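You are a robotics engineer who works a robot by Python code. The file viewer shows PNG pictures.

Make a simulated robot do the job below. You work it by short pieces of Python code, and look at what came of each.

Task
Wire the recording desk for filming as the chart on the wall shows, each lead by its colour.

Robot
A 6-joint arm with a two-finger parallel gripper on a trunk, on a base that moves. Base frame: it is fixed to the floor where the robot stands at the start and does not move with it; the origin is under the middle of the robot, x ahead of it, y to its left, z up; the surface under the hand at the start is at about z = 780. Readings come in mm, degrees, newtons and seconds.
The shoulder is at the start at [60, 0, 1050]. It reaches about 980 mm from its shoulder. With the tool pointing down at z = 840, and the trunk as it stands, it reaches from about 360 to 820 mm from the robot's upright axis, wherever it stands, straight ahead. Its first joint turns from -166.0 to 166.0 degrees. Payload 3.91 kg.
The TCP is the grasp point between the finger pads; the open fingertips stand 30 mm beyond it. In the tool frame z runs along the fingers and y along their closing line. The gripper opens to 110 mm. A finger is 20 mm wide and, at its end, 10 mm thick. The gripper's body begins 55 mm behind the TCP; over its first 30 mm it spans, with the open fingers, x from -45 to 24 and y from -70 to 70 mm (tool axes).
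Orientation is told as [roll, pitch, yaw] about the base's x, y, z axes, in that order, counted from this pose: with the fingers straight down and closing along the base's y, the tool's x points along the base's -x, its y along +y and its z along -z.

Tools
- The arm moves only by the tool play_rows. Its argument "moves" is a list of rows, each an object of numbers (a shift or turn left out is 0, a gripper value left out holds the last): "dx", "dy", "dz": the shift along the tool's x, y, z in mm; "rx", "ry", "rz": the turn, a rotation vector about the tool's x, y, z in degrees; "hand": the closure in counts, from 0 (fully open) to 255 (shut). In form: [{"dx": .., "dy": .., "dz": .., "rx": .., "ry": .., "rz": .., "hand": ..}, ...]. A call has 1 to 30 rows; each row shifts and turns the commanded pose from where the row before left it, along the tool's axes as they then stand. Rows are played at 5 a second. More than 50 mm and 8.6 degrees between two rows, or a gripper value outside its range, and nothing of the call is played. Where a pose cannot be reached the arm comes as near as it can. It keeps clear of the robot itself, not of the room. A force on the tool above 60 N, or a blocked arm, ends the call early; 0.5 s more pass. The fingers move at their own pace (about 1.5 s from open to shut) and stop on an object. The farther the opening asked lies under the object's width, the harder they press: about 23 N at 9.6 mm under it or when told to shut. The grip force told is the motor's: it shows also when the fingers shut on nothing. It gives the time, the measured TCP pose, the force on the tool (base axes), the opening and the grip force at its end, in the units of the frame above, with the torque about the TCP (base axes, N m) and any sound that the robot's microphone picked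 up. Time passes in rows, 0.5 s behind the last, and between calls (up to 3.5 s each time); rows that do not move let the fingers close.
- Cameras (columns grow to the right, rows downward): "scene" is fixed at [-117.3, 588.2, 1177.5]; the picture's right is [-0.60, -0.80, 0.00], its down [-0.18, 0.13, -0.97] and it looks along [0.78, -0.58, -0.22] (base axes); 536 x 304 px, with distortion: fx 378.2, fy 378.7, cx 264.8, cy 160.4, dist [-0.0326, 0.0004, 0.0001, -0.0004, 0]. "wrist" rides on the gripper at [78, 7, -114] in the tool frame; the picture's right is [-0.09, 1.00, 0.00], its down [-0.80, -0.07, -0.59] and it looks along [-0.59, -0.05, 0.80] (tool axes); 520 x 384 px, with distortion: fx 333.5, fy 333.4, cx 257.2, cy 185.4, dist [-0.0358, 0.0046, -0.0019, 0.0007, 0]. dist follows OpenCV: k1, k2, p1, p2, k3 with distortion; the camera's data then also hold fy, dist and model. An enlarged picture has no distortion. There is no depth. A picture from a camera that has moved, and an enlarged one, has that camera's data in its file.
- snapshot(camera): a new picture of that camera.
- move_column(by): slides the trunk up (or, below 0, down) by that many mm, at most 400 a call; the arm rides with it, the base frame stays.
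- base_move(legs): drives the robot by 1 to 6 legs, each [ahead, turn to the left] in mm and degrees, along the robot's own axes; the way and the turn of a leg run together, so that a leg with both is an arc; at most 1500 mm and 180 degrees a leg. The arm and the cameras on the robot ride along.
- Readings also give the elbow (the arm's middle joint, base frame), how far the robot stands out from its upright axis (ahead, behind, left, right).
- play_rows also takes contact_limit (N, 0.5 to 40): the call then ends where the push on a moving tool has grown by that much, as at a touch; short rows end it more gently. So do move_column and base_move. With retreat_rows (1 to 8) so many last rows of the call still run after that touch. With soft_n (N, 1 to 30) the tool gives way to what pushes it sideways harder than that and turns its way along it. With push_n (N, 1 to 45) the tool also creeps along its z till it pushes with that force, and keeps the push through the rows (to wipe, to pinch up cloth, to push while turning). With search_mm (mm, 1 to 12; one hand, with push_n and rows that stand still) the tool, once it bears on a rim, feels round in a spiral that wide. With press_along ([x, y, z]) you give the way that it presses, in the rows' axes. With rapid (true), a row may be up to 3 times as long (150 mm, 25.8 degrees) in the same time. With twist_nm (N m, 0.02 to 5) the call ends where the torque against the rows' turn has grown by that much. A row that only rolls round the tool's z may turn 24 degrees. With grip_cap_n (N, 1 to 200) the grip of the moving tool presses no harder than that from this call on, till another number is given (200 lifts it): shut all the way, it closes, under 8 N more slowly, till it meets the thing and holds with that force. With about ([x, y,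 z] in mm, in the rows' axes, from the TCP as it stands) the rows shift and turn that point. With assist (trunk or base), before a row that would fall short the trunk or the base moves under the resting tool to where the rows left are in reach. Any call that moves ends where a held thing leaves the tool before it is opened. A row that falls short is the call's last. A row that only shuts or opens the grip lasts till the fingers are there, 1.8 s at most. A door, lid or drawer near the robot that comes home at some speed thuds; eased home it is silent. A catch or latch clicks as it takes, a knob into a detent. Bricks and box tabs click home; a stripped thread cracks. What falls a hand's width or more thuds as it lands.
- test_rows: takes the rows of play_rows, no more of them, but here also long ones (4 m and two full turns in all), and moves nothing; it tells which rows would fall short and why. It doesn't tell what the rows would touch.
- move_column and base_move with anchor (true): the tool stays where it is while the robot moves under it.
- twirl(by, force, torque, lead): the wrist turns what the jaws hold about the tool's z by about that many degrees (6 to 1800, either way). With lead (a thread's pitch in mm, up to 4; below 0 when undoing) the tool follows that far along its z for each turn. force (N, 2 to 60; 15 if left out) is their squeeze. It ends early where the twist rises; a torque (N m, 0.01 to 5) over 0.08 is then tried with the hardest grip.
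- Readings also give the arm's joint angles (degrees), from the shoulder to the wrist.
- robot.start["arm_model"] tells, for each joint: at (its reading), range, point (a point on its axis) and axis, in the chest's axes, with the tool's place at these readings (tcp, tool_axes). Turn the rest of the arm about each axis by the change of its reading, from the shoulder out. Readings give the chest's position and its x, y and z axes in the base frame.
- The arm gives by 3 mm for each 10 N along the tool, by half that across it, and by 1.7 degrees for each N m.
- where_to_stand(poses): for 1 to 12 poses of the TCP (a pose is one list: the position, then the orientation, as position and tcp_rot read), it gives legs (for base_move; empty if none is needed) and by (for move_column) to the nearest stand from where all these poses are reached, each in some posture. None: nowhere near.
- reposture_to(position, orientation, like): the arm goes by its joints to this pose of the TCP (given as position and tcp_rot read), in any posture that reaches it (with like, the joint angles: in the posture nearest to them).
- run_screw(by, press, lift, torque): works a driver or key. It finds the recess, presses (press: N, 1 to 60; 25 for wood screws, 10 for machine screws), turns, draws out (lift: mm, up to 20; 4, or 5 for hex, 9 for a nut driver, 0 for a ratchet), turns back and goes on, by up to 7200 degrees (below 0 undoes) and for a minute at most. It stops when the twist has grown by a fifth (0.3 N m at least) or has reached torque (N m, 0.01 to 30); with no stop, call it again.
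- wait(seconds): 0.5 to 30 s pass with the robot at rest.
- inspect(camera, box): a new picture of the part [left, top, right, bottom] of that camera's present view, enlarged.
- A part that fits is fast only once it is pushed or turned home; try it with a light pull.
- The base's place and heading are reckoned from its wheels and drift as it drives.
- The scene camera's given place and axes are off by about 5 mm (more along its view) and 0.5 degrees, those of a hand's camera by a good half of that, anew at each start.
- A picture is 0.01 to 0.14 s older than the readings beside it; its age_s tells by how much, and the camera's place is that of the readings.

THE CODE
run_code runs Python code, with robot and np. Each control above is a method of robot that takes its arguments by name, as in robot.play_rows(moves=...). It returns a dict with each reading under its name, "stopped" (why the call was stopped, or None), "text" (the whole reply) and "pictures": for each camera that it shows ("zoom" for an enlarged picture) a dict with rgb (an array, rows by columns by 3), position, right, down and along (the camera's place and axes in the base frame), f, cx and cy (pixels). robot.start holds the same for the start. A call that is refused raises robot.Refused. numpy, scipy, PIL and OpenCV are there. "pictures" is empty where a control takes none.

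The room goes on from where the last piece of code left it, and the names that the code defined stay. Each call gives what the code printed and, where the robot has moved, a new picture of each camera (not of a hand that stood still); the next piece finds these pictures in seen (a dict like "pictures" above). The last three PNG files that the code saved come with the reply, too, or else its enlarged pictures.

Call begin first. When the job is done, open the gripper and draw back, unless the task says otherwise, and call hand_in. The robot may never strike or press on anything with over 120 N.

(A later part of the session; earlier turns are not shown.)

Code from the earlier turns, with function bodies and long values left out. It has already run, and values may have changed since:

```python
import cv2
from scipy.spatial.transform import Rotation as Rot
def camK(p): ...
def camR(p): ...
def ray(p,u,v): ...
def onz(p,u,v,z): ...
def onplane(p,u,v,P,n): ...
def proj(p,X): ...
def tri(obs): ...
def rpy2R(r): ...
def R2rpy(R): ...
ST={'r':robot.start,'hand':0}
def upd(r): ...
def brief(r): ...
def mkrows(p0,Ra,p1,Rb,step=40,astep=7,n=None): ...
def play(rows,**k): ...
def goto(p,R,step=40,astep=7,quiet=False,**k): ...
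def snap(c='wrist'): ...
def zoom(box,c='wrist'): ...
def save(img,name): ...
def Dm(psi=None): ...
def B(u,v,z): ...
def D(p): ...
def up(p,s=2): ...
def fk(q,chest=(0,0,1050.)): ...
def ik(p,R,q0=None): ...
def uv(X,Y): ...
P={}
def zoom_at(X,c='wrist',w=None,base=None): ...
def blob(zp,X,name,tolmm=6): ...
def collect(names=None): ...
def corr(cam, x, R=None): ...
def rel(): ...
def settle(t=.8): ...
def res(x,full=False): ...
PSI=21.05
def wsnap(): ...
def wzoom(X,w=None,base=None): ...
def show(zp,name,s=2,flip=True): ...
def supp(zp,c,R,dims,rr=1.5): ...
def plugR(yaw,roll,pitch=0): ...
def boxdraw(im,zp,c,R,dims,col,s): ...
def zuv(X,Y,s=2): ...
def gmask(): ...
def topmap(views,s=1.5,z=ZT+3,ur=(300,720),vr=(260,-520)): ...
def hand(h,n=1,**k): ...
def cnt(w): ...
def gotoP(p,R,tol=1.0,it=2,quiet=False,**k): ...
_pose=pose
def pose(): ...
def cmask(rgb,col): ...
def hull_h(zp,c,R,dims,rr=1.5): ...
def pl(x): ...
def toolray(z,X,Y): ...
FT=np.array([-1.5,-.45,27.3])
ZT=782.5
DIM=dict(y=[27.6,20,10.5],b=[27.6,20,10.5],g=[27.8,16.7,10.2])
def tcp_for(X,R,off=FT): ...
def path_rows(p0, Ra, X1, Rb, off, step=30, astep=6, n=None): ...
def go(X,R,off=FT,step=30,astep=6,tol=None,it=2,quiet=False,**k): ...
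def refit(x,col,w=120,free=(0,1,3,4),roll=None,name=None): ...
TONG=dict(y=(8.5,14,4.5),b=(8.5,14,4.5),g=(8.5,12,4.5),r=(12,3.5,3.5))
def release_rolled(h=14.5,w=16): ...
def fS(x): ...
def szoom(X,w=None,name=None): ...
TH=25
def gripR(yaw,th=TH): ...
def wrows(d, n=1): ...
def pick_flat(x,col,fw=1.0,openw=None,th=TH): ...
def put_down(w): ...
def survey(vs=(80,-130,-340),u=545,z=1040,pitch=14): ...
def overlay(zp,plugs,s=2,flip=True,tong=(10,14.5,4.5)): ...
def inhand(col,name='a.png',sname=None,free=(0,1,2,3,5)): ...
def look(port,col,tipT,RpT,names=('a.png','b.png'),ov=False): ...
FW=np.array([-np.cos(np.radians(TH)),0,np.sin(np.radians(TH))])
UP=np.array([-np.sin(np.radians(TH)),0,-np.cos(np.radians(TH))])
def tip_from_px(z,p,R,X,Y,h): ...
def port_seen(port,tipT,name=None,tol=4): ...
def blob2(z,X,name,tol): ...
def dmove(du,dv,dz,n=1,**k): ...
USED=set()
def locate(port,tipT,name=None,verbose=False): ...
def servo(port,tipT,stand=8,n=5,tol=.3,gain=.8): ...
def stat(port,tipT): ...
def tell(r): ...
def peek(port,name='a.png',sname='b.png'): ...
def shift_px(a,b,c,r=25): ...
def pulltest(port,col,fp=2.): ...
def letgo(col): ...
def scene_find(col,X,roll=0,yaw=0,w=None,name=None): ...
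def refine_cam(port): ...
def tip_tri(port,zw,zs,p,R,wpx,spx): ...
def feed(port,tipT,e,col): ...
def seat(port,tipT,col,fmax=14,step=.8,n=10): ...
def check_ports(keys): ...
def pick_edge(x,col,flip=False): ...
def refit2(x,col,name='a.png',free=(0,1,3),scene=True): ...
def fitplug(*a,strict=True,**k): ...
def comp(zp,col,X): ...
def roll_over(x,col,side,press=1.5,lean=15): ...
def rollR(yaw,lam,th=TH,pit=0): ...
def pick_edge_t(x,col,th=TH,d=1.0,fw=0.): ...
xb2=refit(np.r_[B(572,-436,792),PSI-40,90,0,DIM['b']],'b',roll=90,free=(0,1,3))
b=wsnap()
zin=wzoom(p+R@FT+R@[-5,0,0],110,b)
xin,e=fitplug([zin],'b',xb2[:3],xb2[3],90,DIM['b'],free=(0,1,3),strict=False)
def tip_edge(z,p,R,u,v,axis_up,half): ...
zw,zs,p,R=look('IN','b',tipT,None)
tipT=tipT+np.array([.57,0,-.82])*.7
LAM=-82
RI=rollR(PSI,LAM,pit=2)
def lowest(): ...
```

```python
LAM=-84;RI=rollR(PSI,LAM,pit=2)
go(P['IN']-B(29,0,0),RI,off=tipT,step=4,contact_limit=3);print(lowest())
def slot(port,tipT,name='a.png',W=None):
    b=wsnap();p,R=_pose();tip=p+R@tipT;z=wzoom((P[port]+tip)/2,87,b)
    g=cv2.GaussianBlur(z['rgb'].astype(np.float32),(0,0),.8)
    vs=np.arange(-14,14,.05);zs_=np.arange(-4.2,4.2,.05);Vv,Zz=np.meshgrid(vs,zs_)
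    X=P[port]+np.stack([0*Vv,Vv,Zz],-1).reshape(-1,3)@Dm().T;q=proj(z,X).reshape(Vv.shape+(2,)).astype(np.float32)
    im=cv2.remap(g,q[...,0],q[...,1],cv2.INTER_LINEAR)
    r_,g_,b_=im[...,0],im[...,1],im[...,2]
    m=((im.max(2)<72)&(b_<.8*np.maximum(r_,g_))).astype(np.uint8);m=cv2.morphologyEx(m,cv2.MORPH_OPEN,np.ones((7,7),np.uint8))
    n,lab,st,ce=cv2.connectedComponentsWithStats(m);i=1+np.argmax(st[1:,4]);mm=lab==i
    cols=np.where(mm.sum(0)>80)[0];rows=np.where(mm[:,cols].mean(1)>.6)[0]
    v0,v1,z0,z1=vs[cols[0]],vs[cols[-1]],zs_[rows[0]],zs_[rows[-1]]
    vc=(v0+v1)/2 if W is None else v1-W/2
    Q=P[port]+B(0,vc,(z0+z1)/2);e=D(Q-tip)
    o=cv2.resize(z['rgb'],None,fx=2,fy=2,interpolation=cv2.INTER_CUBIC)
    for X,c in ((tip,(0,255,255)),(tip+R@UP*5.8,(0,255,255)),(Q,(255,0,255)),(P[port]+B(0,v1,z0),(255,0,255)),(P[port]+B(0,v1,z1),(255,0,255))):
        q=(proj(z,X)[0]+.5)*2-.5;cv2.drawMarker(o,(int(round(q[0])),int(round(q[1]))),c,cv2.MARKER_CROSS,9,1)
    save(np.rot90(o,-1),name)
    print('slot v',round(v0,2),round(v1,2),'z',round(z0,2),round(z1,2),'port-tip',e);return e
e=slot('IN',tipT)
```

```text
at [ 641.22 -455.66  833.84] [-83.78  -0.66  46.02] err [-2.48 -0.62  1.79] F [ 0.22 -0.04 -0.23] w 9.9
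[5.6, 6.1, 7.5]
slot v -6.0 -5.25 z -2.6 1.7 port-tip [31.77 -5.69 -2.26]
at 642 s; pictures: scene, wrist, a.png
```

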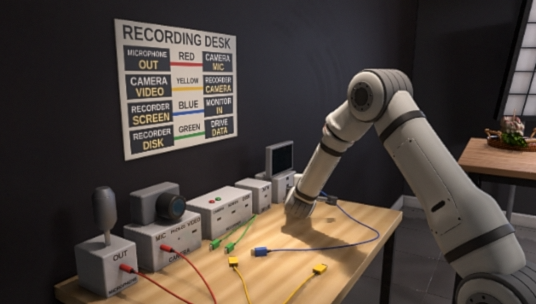

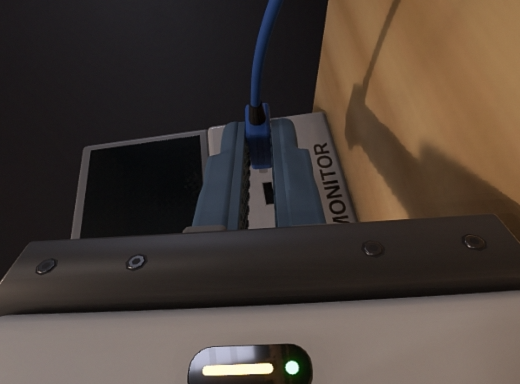

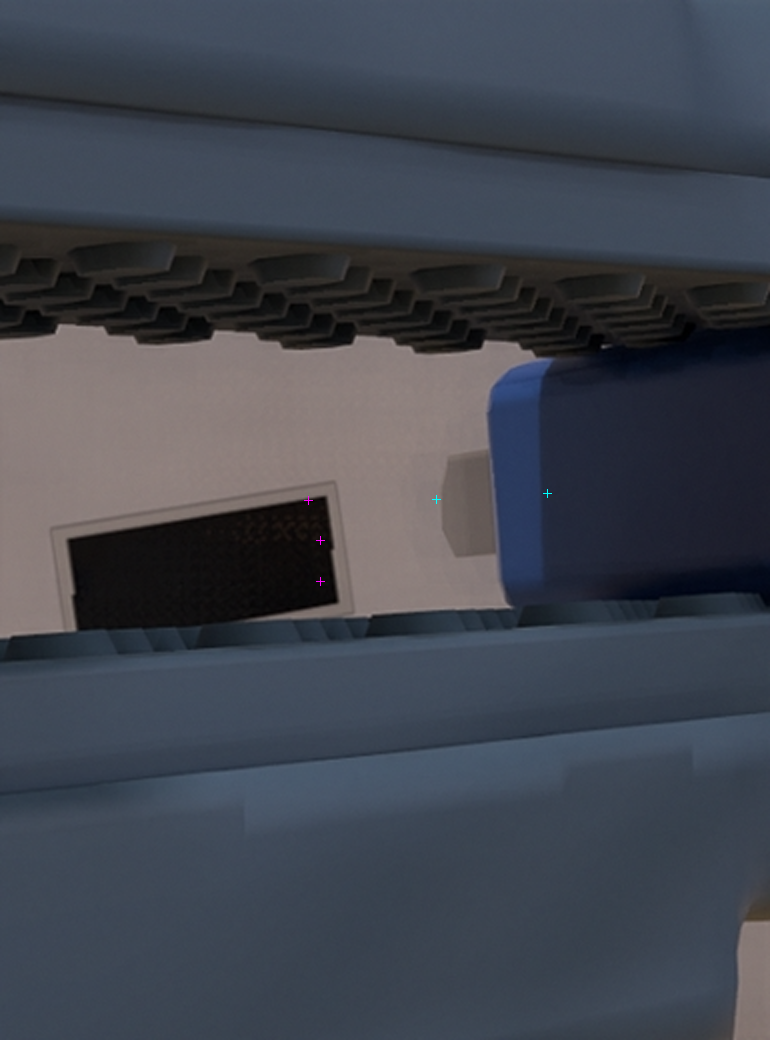

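```python
def slot(port,tipT,name='a.png',W=None,half=5.8):
    b=wsnap();p,R=_pose();tip=p+R@tipT;z=wzoom((P[port]+tip)/2+B(0,3,0),87,b)
    g=cv2.GaussianBlur(z['rgb'].astype(np.float32),(0,0),.8)
    vs=np.arange(-13,13,.05);zs_=np.arange(-5,5,.05);Vv,Zz=np.meshgrid(vs,zs_)
    X=P[port]+np.stack([0*Vv,Vv,Zz],-1).reshape(-1,3)@Dm().T;q=proj(z,X).reshape(Vv.shape+(2,)).astype(np.float32)
    im=cv2.remap(g,q[...,0],q[...,1],cv2.INTER_LINEAR);r_=im[...,0];bg=np.percentile(r_,85)
    m=((r_<.6*bg)&(im[...,2]<r_+14)).astype(np.uint8);m=cv2.morphologyEx(m,cv2.MORPH_OPEN,np.ones((45,45),np.uint8))
    n,lab,st,ce=cv2.connectedComponentsWithStats(m);i=1+np.argmax(st[1:,4]);mm=lab==i
    cols=np.where(mm.sum(0)>60)[0];c1=cols[-1];rows=np.where(mm[:,max(c1-50,cols[0]):c1-3].mean(1)>.6)[0]
    v0,v1,z0,z1=vs[cols[0]],vs[c1],zs_[rows[0]],zs_[rows[-1]]
    vc=(v0+v1)/2 if W is None else v1-W/2
    Q=P[port]+B(0,vc,(z0+z1)/2);e=D(Q-tip)
    o=cv2.resize(z['rgb'],None,fx=2,fy=2,interpolation=cv2.INTER_CUBIC)
    for X,c in ((tip,(0,255,255)),(tip+R@UP*half,(0,255,255)),(Q,(255,0,255)),(P[port]+B(0,v1,z0),(255,0,255)),(P[port]+B(0,v1,z1),(255,0,255))):
        q=(proj(z,X)[0]+.5)*2-.5;cv2.drawMarker(o,(int(round(q[0])),int(round(q[1]))),c,cv2.MARKER_CROSS,9,1)
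    save(np.rot90(o,-1)[220:820],name)
    print('slot v',round(v0,2),round(v1,2),'z',round(z0,2),round(z1,2),'port-tip',e);return e
dmove(0,0,-2,2,contact_limit=3);settle(.6);print(lowest())
e=slot('IN',tipT)
```

```text
[3.6, 4.2, 5.5]
slot v -6.4 8.7 z -3.8 1.9 port-tip [31.85  2.11 -0.75]
at 643 s; pictures: scene, wrist, a.png
```

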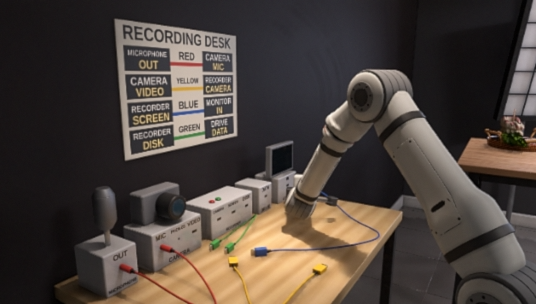

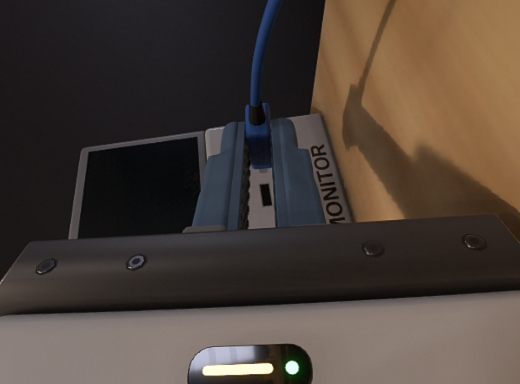

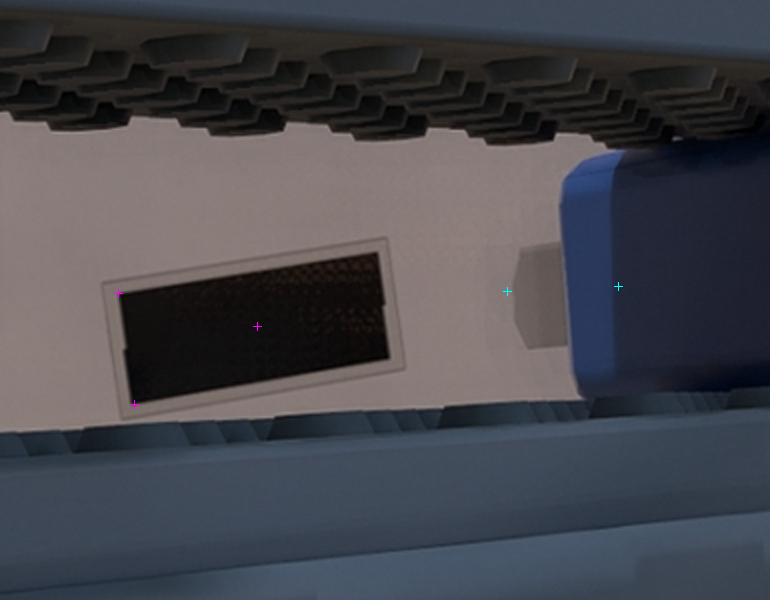

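```python
tipT=tipT-.35*UP+np.array([0,.2,0])
dmove(22,1.6,-.6,8,contact_limit=3);settle(.6)
for i in range(3):
    e=slot('IN',tipT,W=15.1)
    if abs(e[0]-6)<2 and abs(e[1])<.6 and abs(e[2])<.35: break
    dmove(e[0]-6 if abs(e[0]-6)>2 else 0,e[1]*.7,e[2]*.7,2,contact_limit=3);settle(.6)
e=slot('IN',tipT,W=15.1);print(lowest(),D(ST['r']['mean force']))
```

```text
slot v 1.3 9.9 z -4.3 1.35 port-tip [ 8.69  1.93 -0.32]
slot v 4.45 9.55 z -3.5 2.05 port-tip [5.24 0.34 1.3 ]
slot v 5.7 9.85 z -3.85 1.75 port-tip [ 5.7  -0.74 -1.06]
slot v 3.05 7.75 z -3.05 2.55 port-tip [5.01 0.18 0.35]
[3.5, 4.1, 5.4] [-0.1   0.01 -0.15]
at 650 s; pictures: scene, wrist, a.png
```

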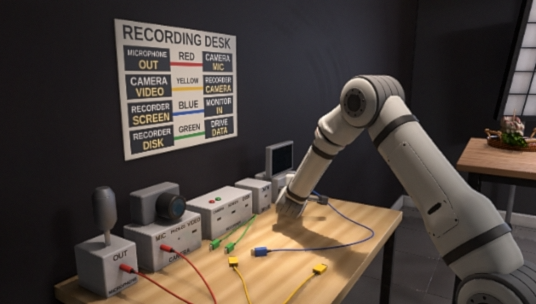

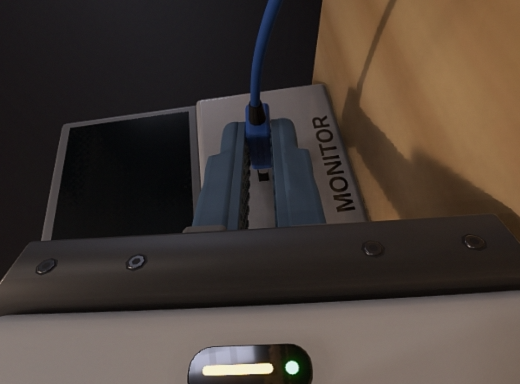

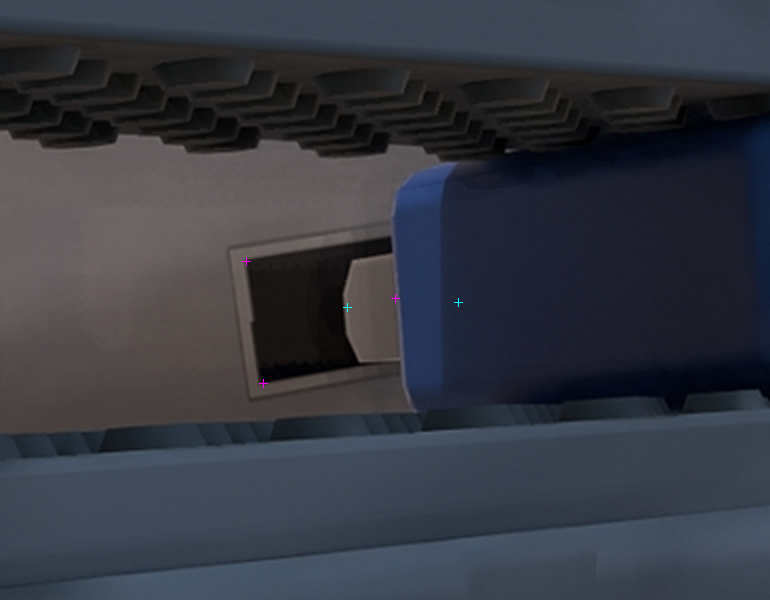

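```python
r=play([dict(hand=255.),dict()],grip_cap_n=12);brief(r)
r=dmove(7.5,.1,.2,12,contact_limit=5);tell(r);stat('IN',tipT)
def peekR(port,name='a.png'):
    b=wsnap();z=wzoom(P[port]-B(6,0,0),87,b);save(np.rot90(cv2.resize(z['rgb'],None,fx=2,fy=2,interpolation=cv2.INTER_CUBIC),-1)[120:920],name)
peekR('IN')
```

```text
t 650.6 pos [743.6, -172.2, 834.5] rot [-83.8, -0.7, 46.0] F [-0.6, 0.5, -0.5] T [0.04, 0.02, 0.02] w 10.1 gf 12.1 stop None
  stop: None F [-2.43  0.08  0.5 ]
   tip-port [ 0.49  2.81 -0.53] F [-3.39  0.89  0.93] T [0.01, -0.04, -0.11] w 10.1
at 654 s; pictures: scene, wrist, a.png
```

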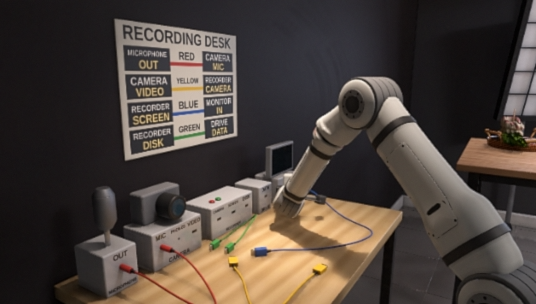

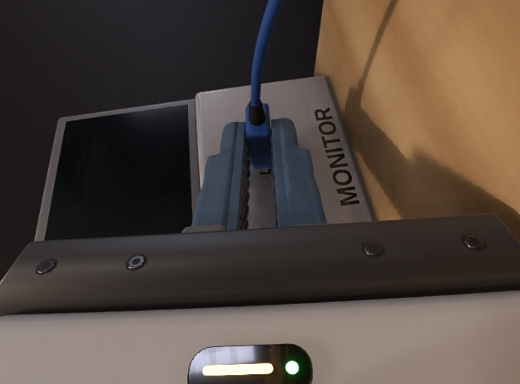

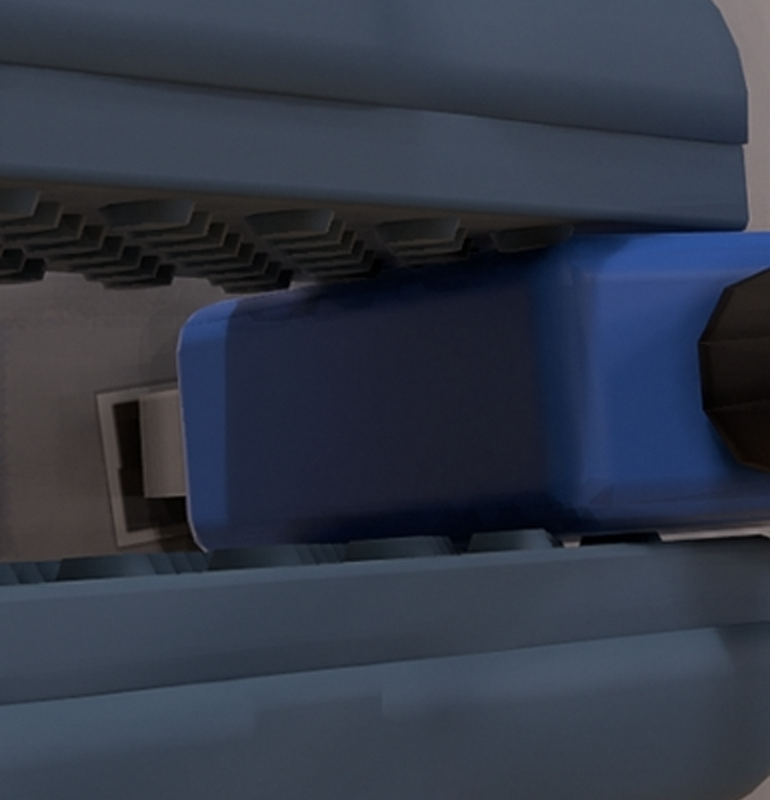

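```python
def feed2(port,tipT,n=6,step=1.5,fmax=9,dv0=0,dz0=0):
    F=D(settle(.5)['mean force'])
    for i in range(n):
        r=dmove(step,np.clip(F[1]*.2,-.6,.6)+(dv0 if i==0 else 0),np.clip(F[2]*.13,-.4,.4)+(dz0 if i==0 else 0),3,contact_limit=12)
        st=r['stopped']
        if 'click' in r['text']: tell(r)
        r=settle(.6);F=D(r['mean force']);p,R=pose();print('F',F,'T',D(r['ft_torque']),'tip',D(p+R@tipT-P[port]),'w',r['width'],st and 'STOP')
        if st or F[0]<-fmax: break
feed2('IN',tipT,n=4,dv0=.5);peekR('IN')
```

```text
F [-5.01  0.48  0.83] T [-0.02 -0.   -0.15] tip [2.08 2.68 0.22] w 10.1 None
F [-7.35  1.44  0.67] T [-0.08 -0.   -0.15] tip [2.33 2.65 0.2 ] w 10.1 None
F [-9.69 -1.1   1.96] T [-0.04 -0.05 -0.29] tip [ 1.7   3.74 -0.08] w 10.0 None
at 659 s; pictures: scene, wrist, a.png
```

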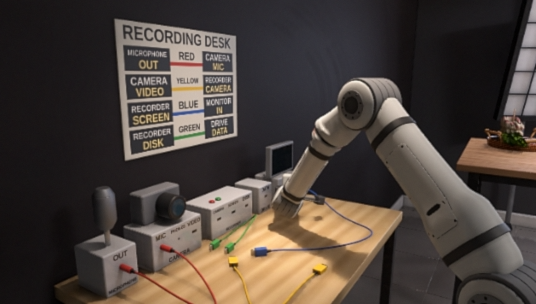

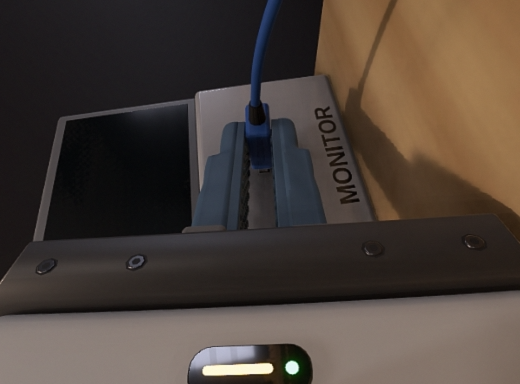

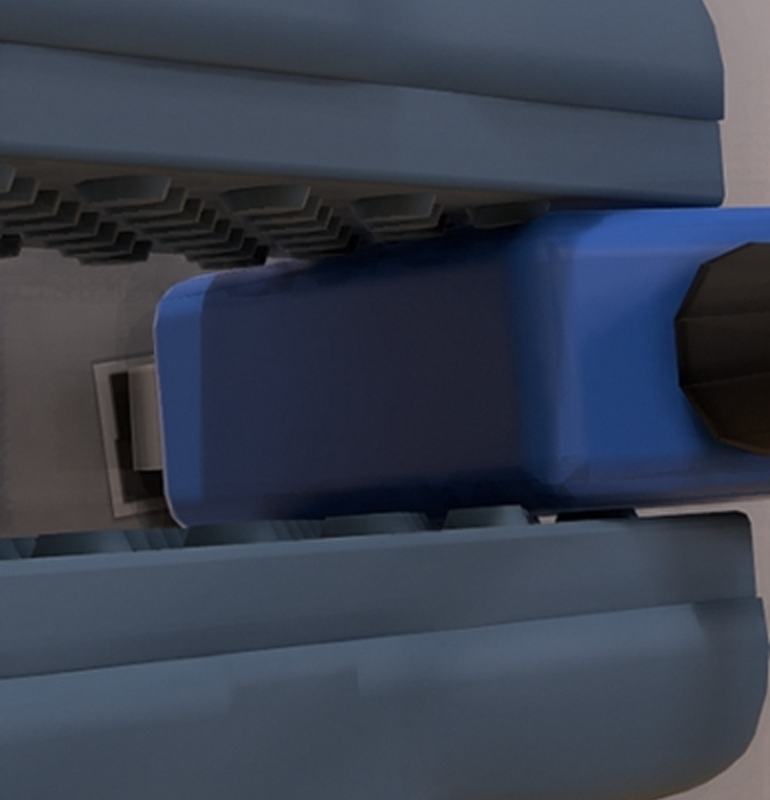

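```python
def turn_about(tipT,axis,deg,n=2,**k):
    p,R=pose();Rb=Rot.from_rotvec(np.radians(deg)*np.array(axis)).as_matrix()@R
    return play(path_rows(p,R,p+R@tipT,Rb,tipT,n=n),**k)
def st2(port,tipT,tag=''):
    r=settle(.6);p,R=pose();F=D(r['mean force']);print(tag,'F',F,'T',D(r['ft_torque']),'tip',D(p+R@tipT-P[port]),'rpy',R2rpy(R),'low',lowest(),'w',r['width']);return F
dmove(-1.8,0,.2,2);F=st2('IN',tipT)
for i in range(3):
    r=turn_about(tipT,B(1,0,0),-1,contact_limit=3);F=st2('IN',tipT,'STOP' if r['stopped'] else '')
    if r['stopped'] or F[2]>2.5: break
peekR('IN');szoom(B(610,-380,790),45,'b.png')
```

```text
F [-6.29 -0.41  1.05] T [-0.11 -0.02 -0.16] tip [ 1.99  2.82 -0.89] rpy [-83.95  -0.66  45.59] low [2.8, 3.4, 4.7] w 10.0
 F [-5.74  0.34  0.52] T [-0.05 -0.01 -0.16] tip [ 2.57  3.23 -0.97] rpy [-84.59  -0.29  45.66] low [1.9, 2.2, 3.6] w 10.0
 F [-6.02  0.08  1.79] T [-0.12 -0.05 -0.17] tip [ 2.22  3.21 -1.09] rpy [-86.13   0.51  45.87] low [-0.2, -0.7, 0.9] w 10.0
 F [-5.59  0.73  0.59] T [-0.03  0.   -0.15] tip [ 2.2   3.51 -1.42] rpy [-86.42   0.95  45.59] low [-0.7, -1.5, 0.4] w 10.0
at 664 s; pictures: scene, wrist, a.png, b.png
```

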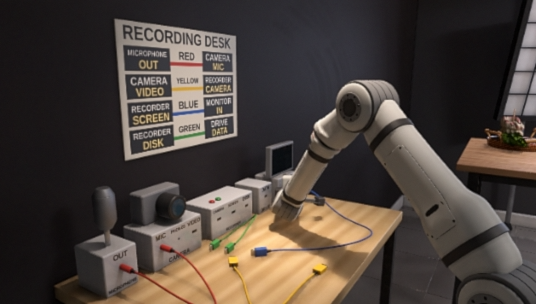

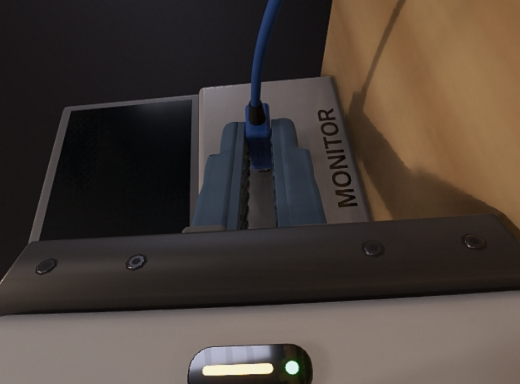

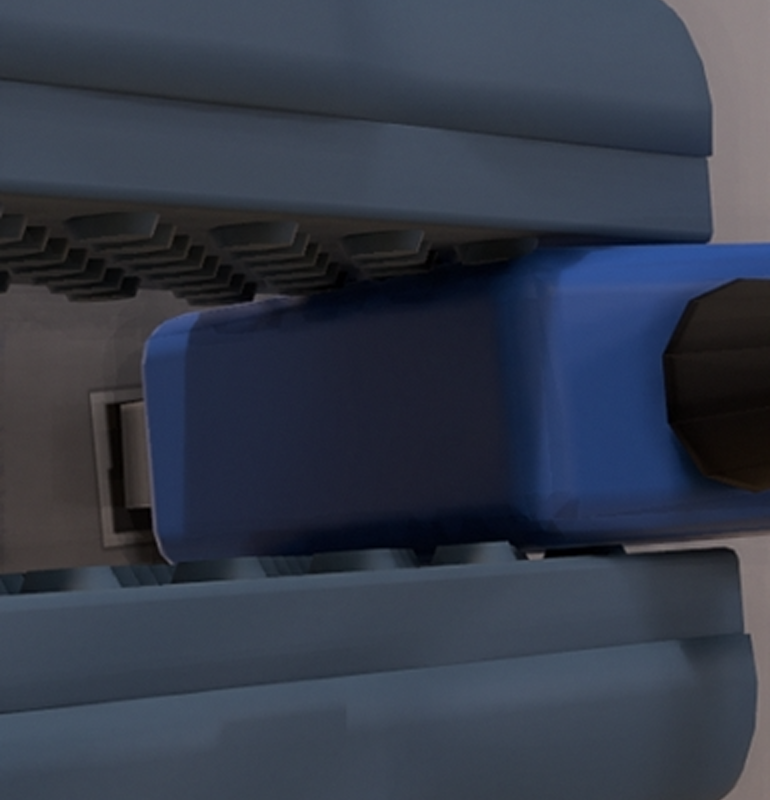

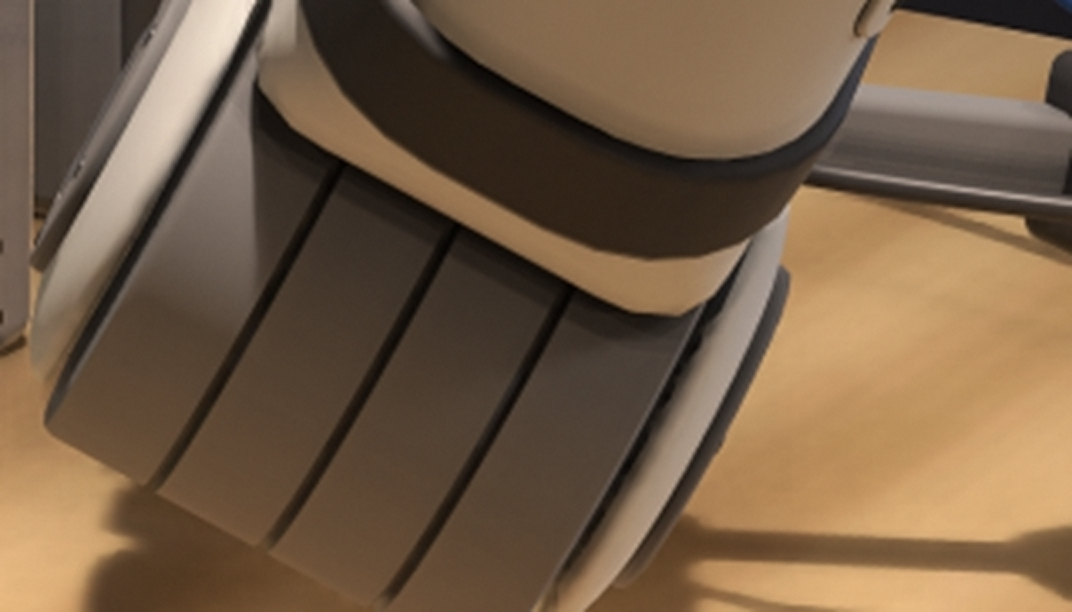

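```python
p,R=pose();Wc=p-R[:,2]*205;print('wrist centre',D(Wc),ST['r']['joint angles'])
zs=szoom(Wc-[0,0,45],70,'b.png')
q=ST['r']['joint angles'];_,_,pts=fk(q,ST['r']['chest position'])
ax=np.cross(pts[5]-pts[4],R[:,2]);ax/=np.linalg.norm(ax);print('axis',D(ax))
im=cv2.resize(zs['rgb'],None,fx=2,fy=2,interpolation=cv2.INTER_CUBIC)
e1=np.cross(ax,[0,0,1]);e1/=np.linalg.norm(e1);e2=np.cross(ax,e1)
for hl in (-42,42):
    t=np.radians(np.arange(0,361,10));X=Wc+hl*ax+45*(np.outer(np.cos(t),e1)+np.outer(np.sin(t),e2));print(X[:,2].min()-781)
    cv2.polylines(im,[((proj(zs,X)+.5)*2).astype(np.int32)],False,(0,255,255),1)
save(im,'b.png')
```

```text
wrist centre [ 554.76 -240.56  845.49] [2.7, 42.1, 0.0, 101.6, -130.2, 60.6, 62.1]
axis [-0.82 -0.34 -0.45]
43.30979470355123
5.377577119514626
at 664 s; pictures: b.png
```

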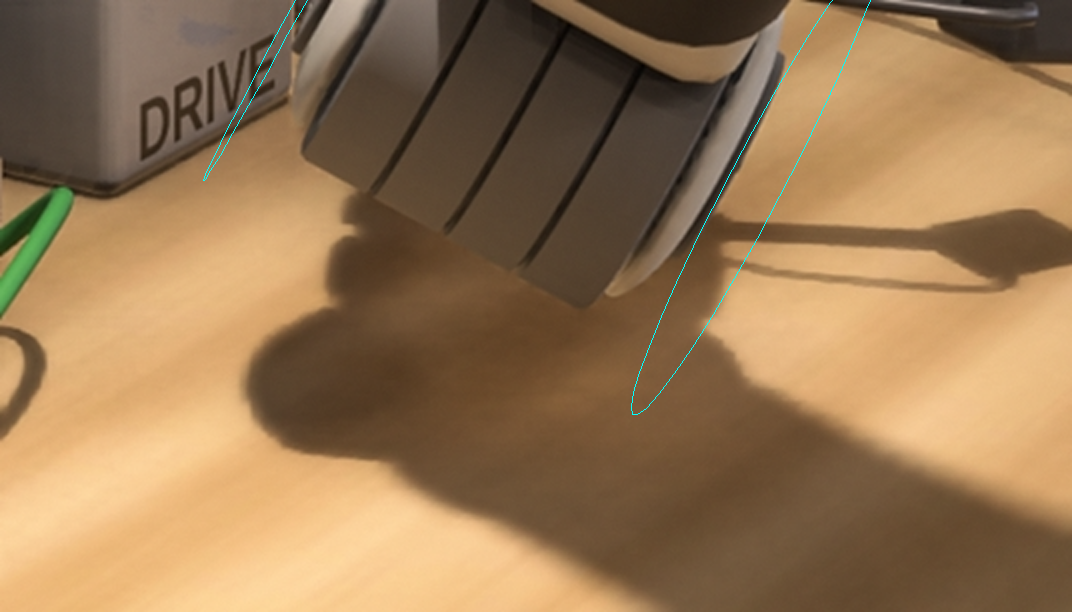

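```python
feed2('IN',tipT,n=5,step=1.2,fmax=11.5);peekR('IN');print(lowest())
```

```text
F [-6.23  0.09  1.02] T [-0.04 -0.02 -0.19] tip [ 2.51  3.68 -1.25] w 10.0 None
F [-9.23  1.23  0.53] T [-0.06 -0.01 -0.18] tip [ 4.27  3.46 -0.39] w 10.0 None
F [-9.75  1.34  0.2 ] T [-0.01  0.03 -0.21] tip [ 4.59  3.46 -0.43] w 10.0 None
F [-12.29   1.27  -1.18] T [ 0.01  0.04 -0.25] tip [ 5.69  3.8  -0.8 ] w 10.0 None
[-0.1, -0.9, 1.0]
at 670 s; pictures: scene, wrist, a.png
```

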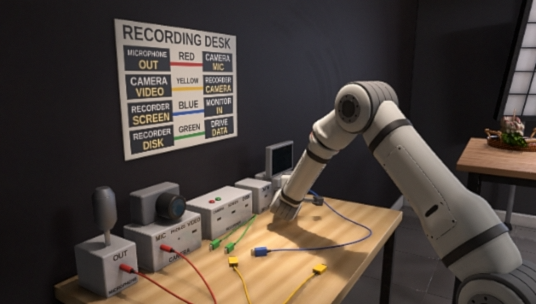

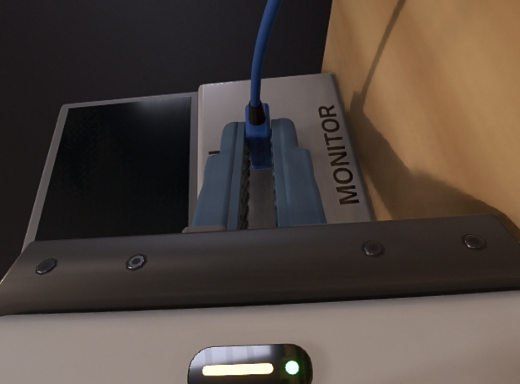

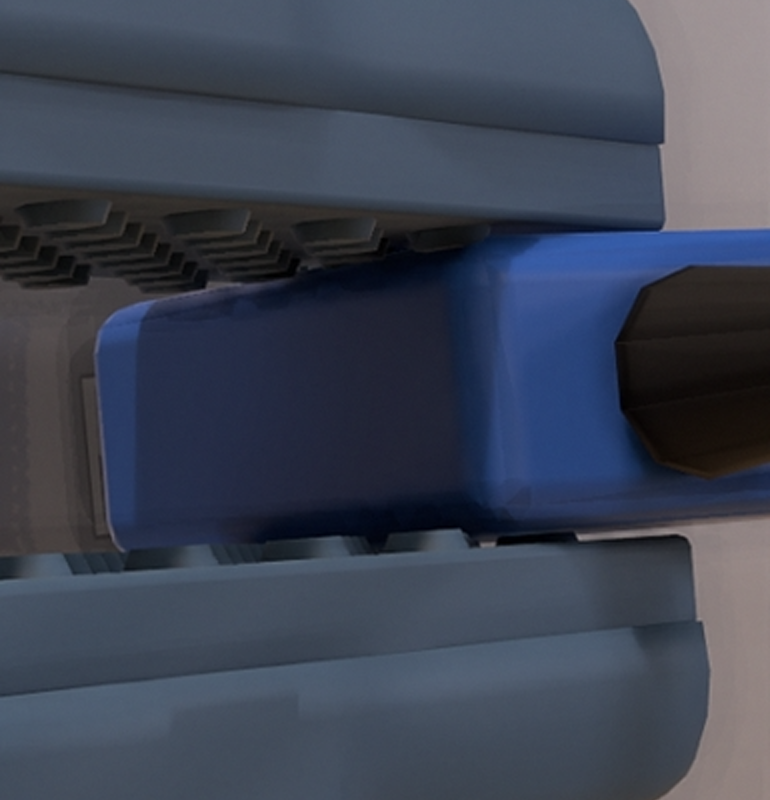

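```python
r=play([dict(hand=255.),dict()],grip_cap_n=18)
def seatR(port,tipT,n=8,step=1.,fmax=18):
    F=D(settle(.5)['mean force']);b=wsnap();Xl=P[port]+[0,0,-40];z0=wzoom(Xl,87,b);c=proj(z0,Xl)[0];du=proj(z0,Xl-B(1,0,0))[0]-c
    box=None;tot=0
    for i in range(n):
        r=dmove(step,np.clip(F[1]*.15,-.5,.5),np.clip(F[2]*.1,-.3,.3),2,contact_limit=14)
        st=r['stopped']
        if 'click' in r['text']: tell(r)
        r=settle(.6);F=D(r['mean force']);p,R=pose()
        z1=wzoom(Xl,87,b);off=np.array([z1['cx']-z0['cx'],z1['cy']-z0['cy']])
        d=(shift_px(z0,z1,[260,192],70)-off)@du/(du@du);tot+=d;z0=z1
        print('F',F,'T',D(r['ft_torque']),'tip',D(p+R@tipT-P[port]),'advance',round(tot,2),st and 'STOP')
        if st or F[0]<-fmax: break
seatR('IN',tipT);peekR('IN')
```

```text
F [-10.17   0.31  -1.52] T [-0.03  0.06 -0.28] tip [ 7.78  3.71 -0.95] advance 0.88 None
F [-9.38 -1.22  0.89] T [-0.03 -0.03 -0.24] tip [ 8.02  3.88 -1.14] advance 1.7 None
F [-13.    -0.88   0.71] T [-0.11 -0.06 -0.35] tip [ 7.77  3.43 -1.73] advance 1.83 None
F [-15.06   1.15  -1.44] T [ 0.01  0.04 -0.27] tip [ 8.81  3.24 -0.83] advance 1.8 None
F [-18.23   3.02  -1.05] T [-0.01 -0.03 -0.34] tip [ 7.88  3.24 -0.68] advance 1.82 None
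at 677 s; pictures: scene, wrist, a.png
```

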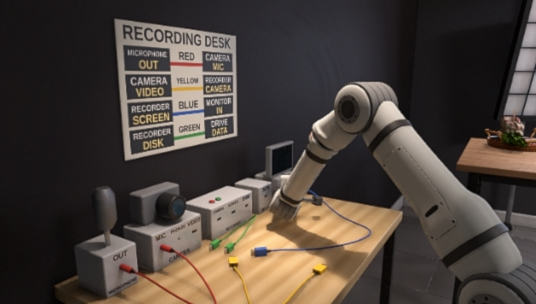

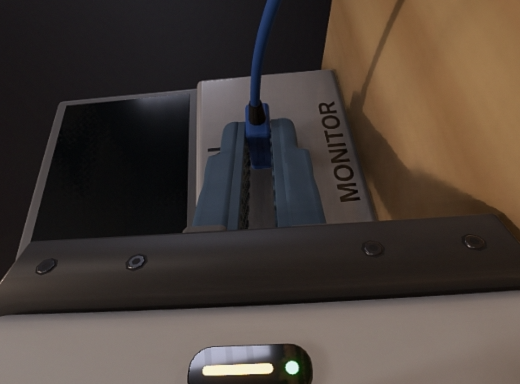

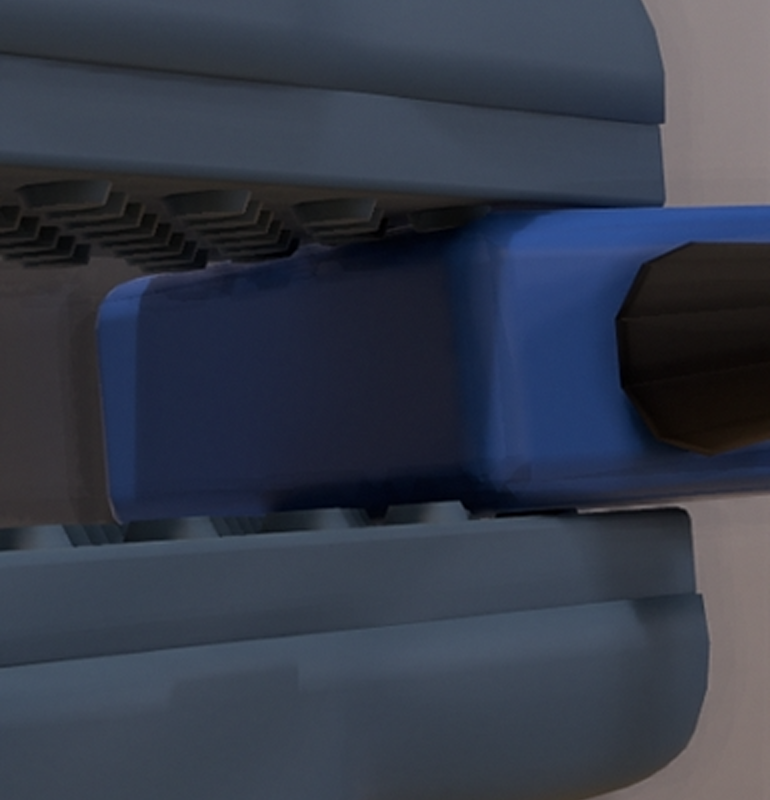

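```python
def letgoR(col):
    F=D(settle(.6)['mean force'])
    dmove(min(0,(F[0]+3)*.3),F[1]*.15,F[2]*.1,2);F=D(settle(.6)['mean force']);print('before opening',F)
    hand(cnt(DIM[col][2]+9),2)
    dmove(-3,0,1.5,1)
    r=play([dict(dz=-7.)]*4,contact_limit=5);print(r['stopped'])
    dmove(-25,5,45,3);play([dict()],grip_cap_n=200)
letgoR('b');USED.add('IN')
go(B(590,-420,900),gripR(PSI),astep=5,quiet=True);print(ST['r']['joint angles'])
def gapview(port,name='a.png',side=1):
    # look along the device's face from above, so that any gap shows
    go(P[port]+B(-48,0,75),[0,14,PSI],quiet=True)
    b=wsnap();show(wzoom(P[port]-B(10,0,0),87,b),name)
szoom(P['IN']-B(12,0,5),45,'b.png')
```

```text
before opening [-4.78 -1.75  0.54]
None
[21.5, 28.5, 0.0, 78.5, 20.4, 55.4, -52.1]
at 689 s; pictures: scene, wrist, b.png
```

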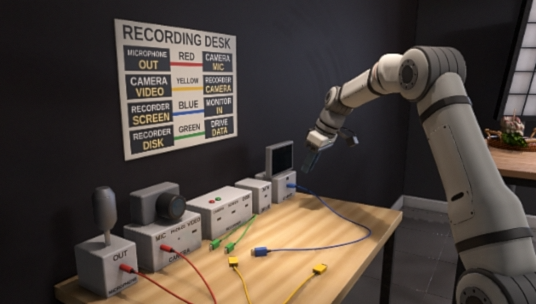

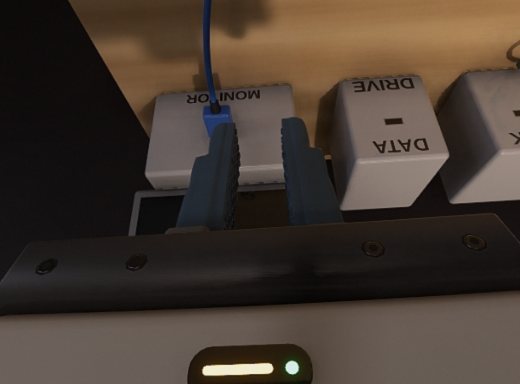

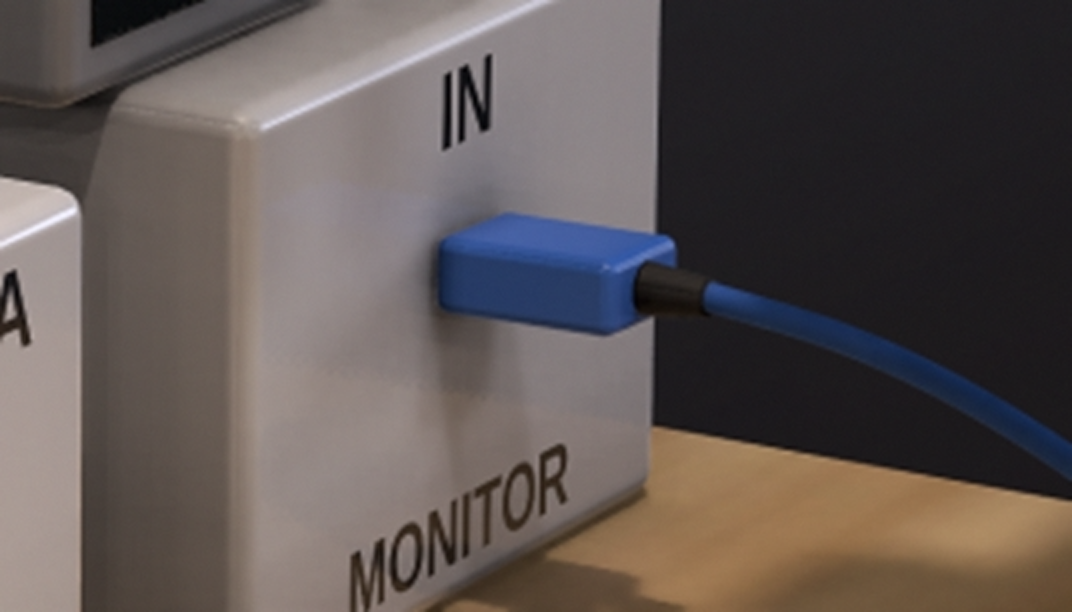

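```python
def seat_fit(port,col,name=None,w=40):
    c=P[port]-B(DIM[col][0]/2,0,0);zs=szoom(c,w)
    x,e=fitplug([zs],col,c,PSI,0,DIM[col],free=(0,1,2),strict=False,prior=lambda x:np.r_[D(x[:3]-c)[1]*np.ones(60)])
    print(port,'body offset from flush',D(x[:3]-c),'e',round(e,2))
    im=overlay(zs,[(c,plugR(PSI,0),DIM[col])],tong=(.01,.01,.01),flip=False)
    if name: save(im,name)
    return im
seat_fit('IN','b','a.png');seat_fit('MIC','r','b.png');seat_fit('OUT','r')
hand(cnt(45))
go(B(560,-150,920),[0,0,PSI+40],quiet=True)
go(B(590,-55,850),[0,0,PSI+95],quiet=True)
xg1=refit(np.r_[B(608,-51,791),PSI+97,90,0,DIM['g']],'g',roll=90,free=(0,1,3),name='c.png')
```

```text
IN body offset from flush [-0.46 -0.    0.24] e 0.22
MIC body offset from flush [ 0.88 -0.    0.02] e 0.05
OUT body offset from flush [ 0.45 -0.    0.34] e 0.05
plug [604.19 -51.08 790.85] yaw 119.5 (desk 98.4 ) roll 90.0 pitch 0.0 e 0.16
at 695 s; pictures: scene, wrist, a.png, b.png, c.png
```

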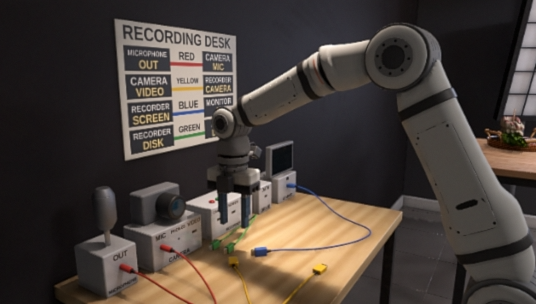

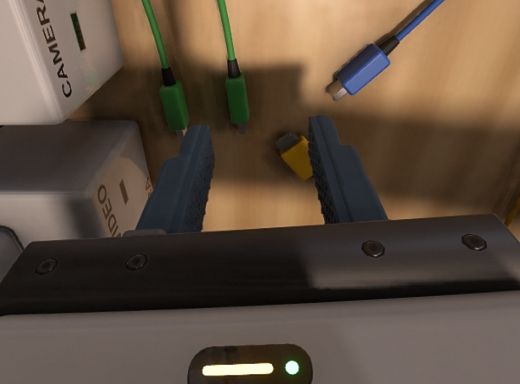

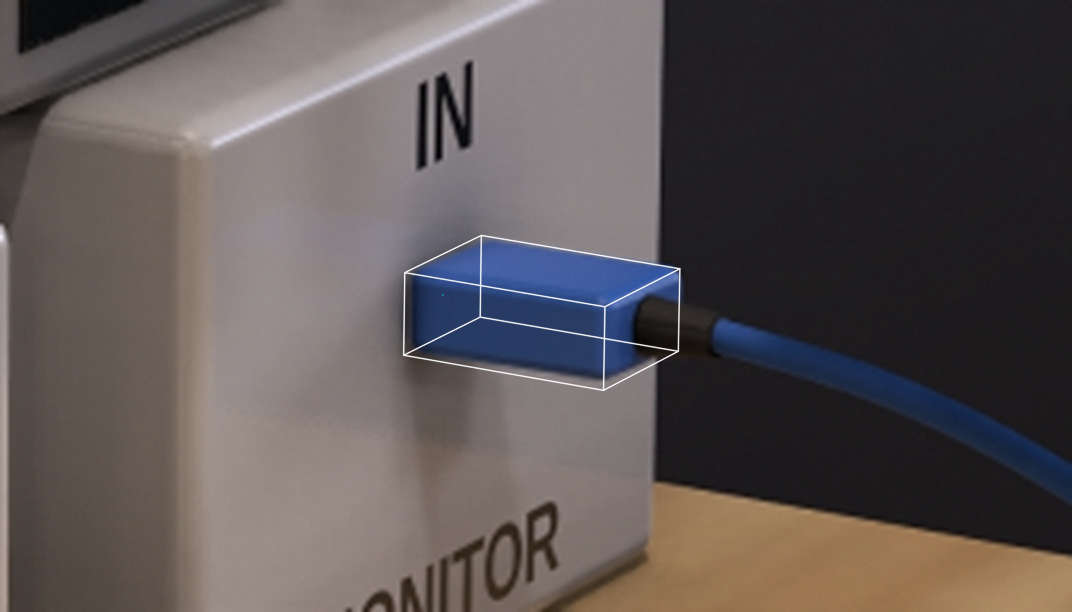

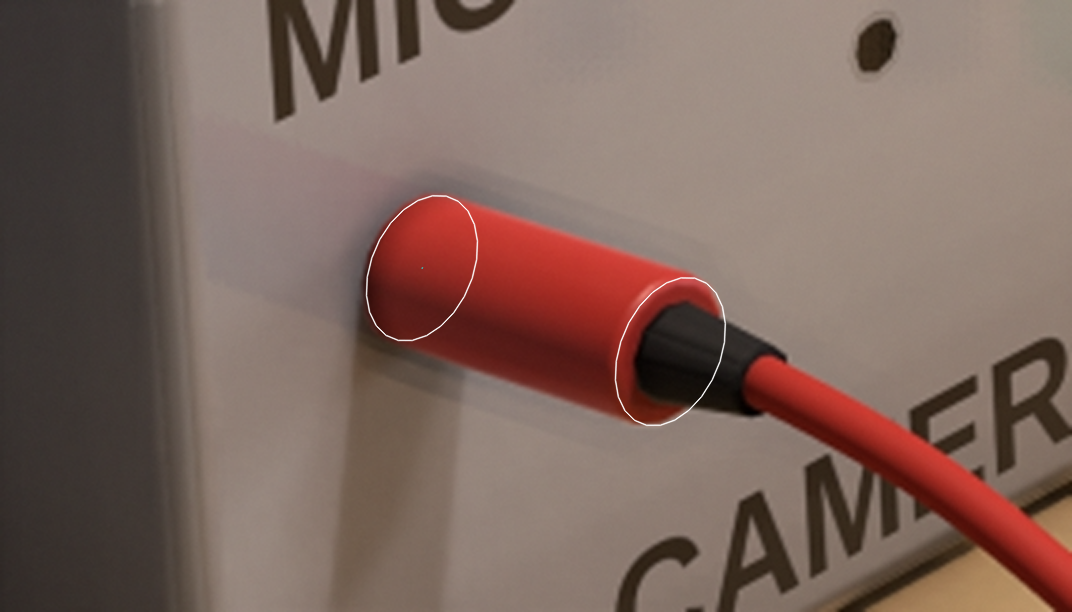

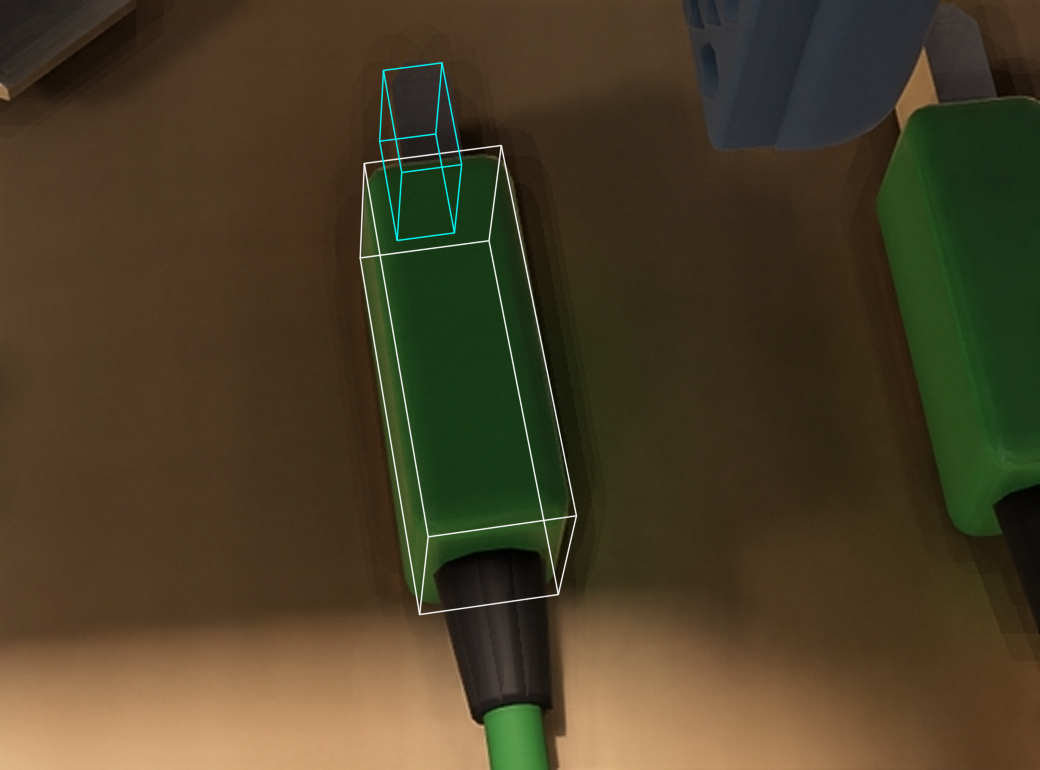

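```python
hand(cnt(24))
go(B(625,-50,860),[0,0,PSI+96],quiet=True)
xg2=refit(np.r_[B(646,-46,791),PSI+96,90,0,DIM['g']],'g',roll=90,free=(0,1,3,4),name='a.png')
go(np.r_[xg2[:2],822],[0,0,xg2[3]],tol=1.2,contact_limit=3)
xg2=refit(xg2,'g',roll=90,free=(0,1,3,4),name='a.png')
szoom(B(670,-45,870),110,'b.png')
```

```text
plug [642.   -46.39 790.85] yaw 117.3 (desk 96.3 ) roll 91.9 pitch 0.0 e 0.07
at [641.97 -47.26 821.73] [ -0.09  -0.12 117.33] err [-0.03 -0.86 -0.27] F [ 0.32 -0.12 -0.18] w 24.1
plug [644.8  -47.89 790.85] yaw 117.7 (desk 96.7 ) roll 91.2 pitch 0.0 e 0.08
at 701 s; pictures: scene, wrist, a.png, b.png
```

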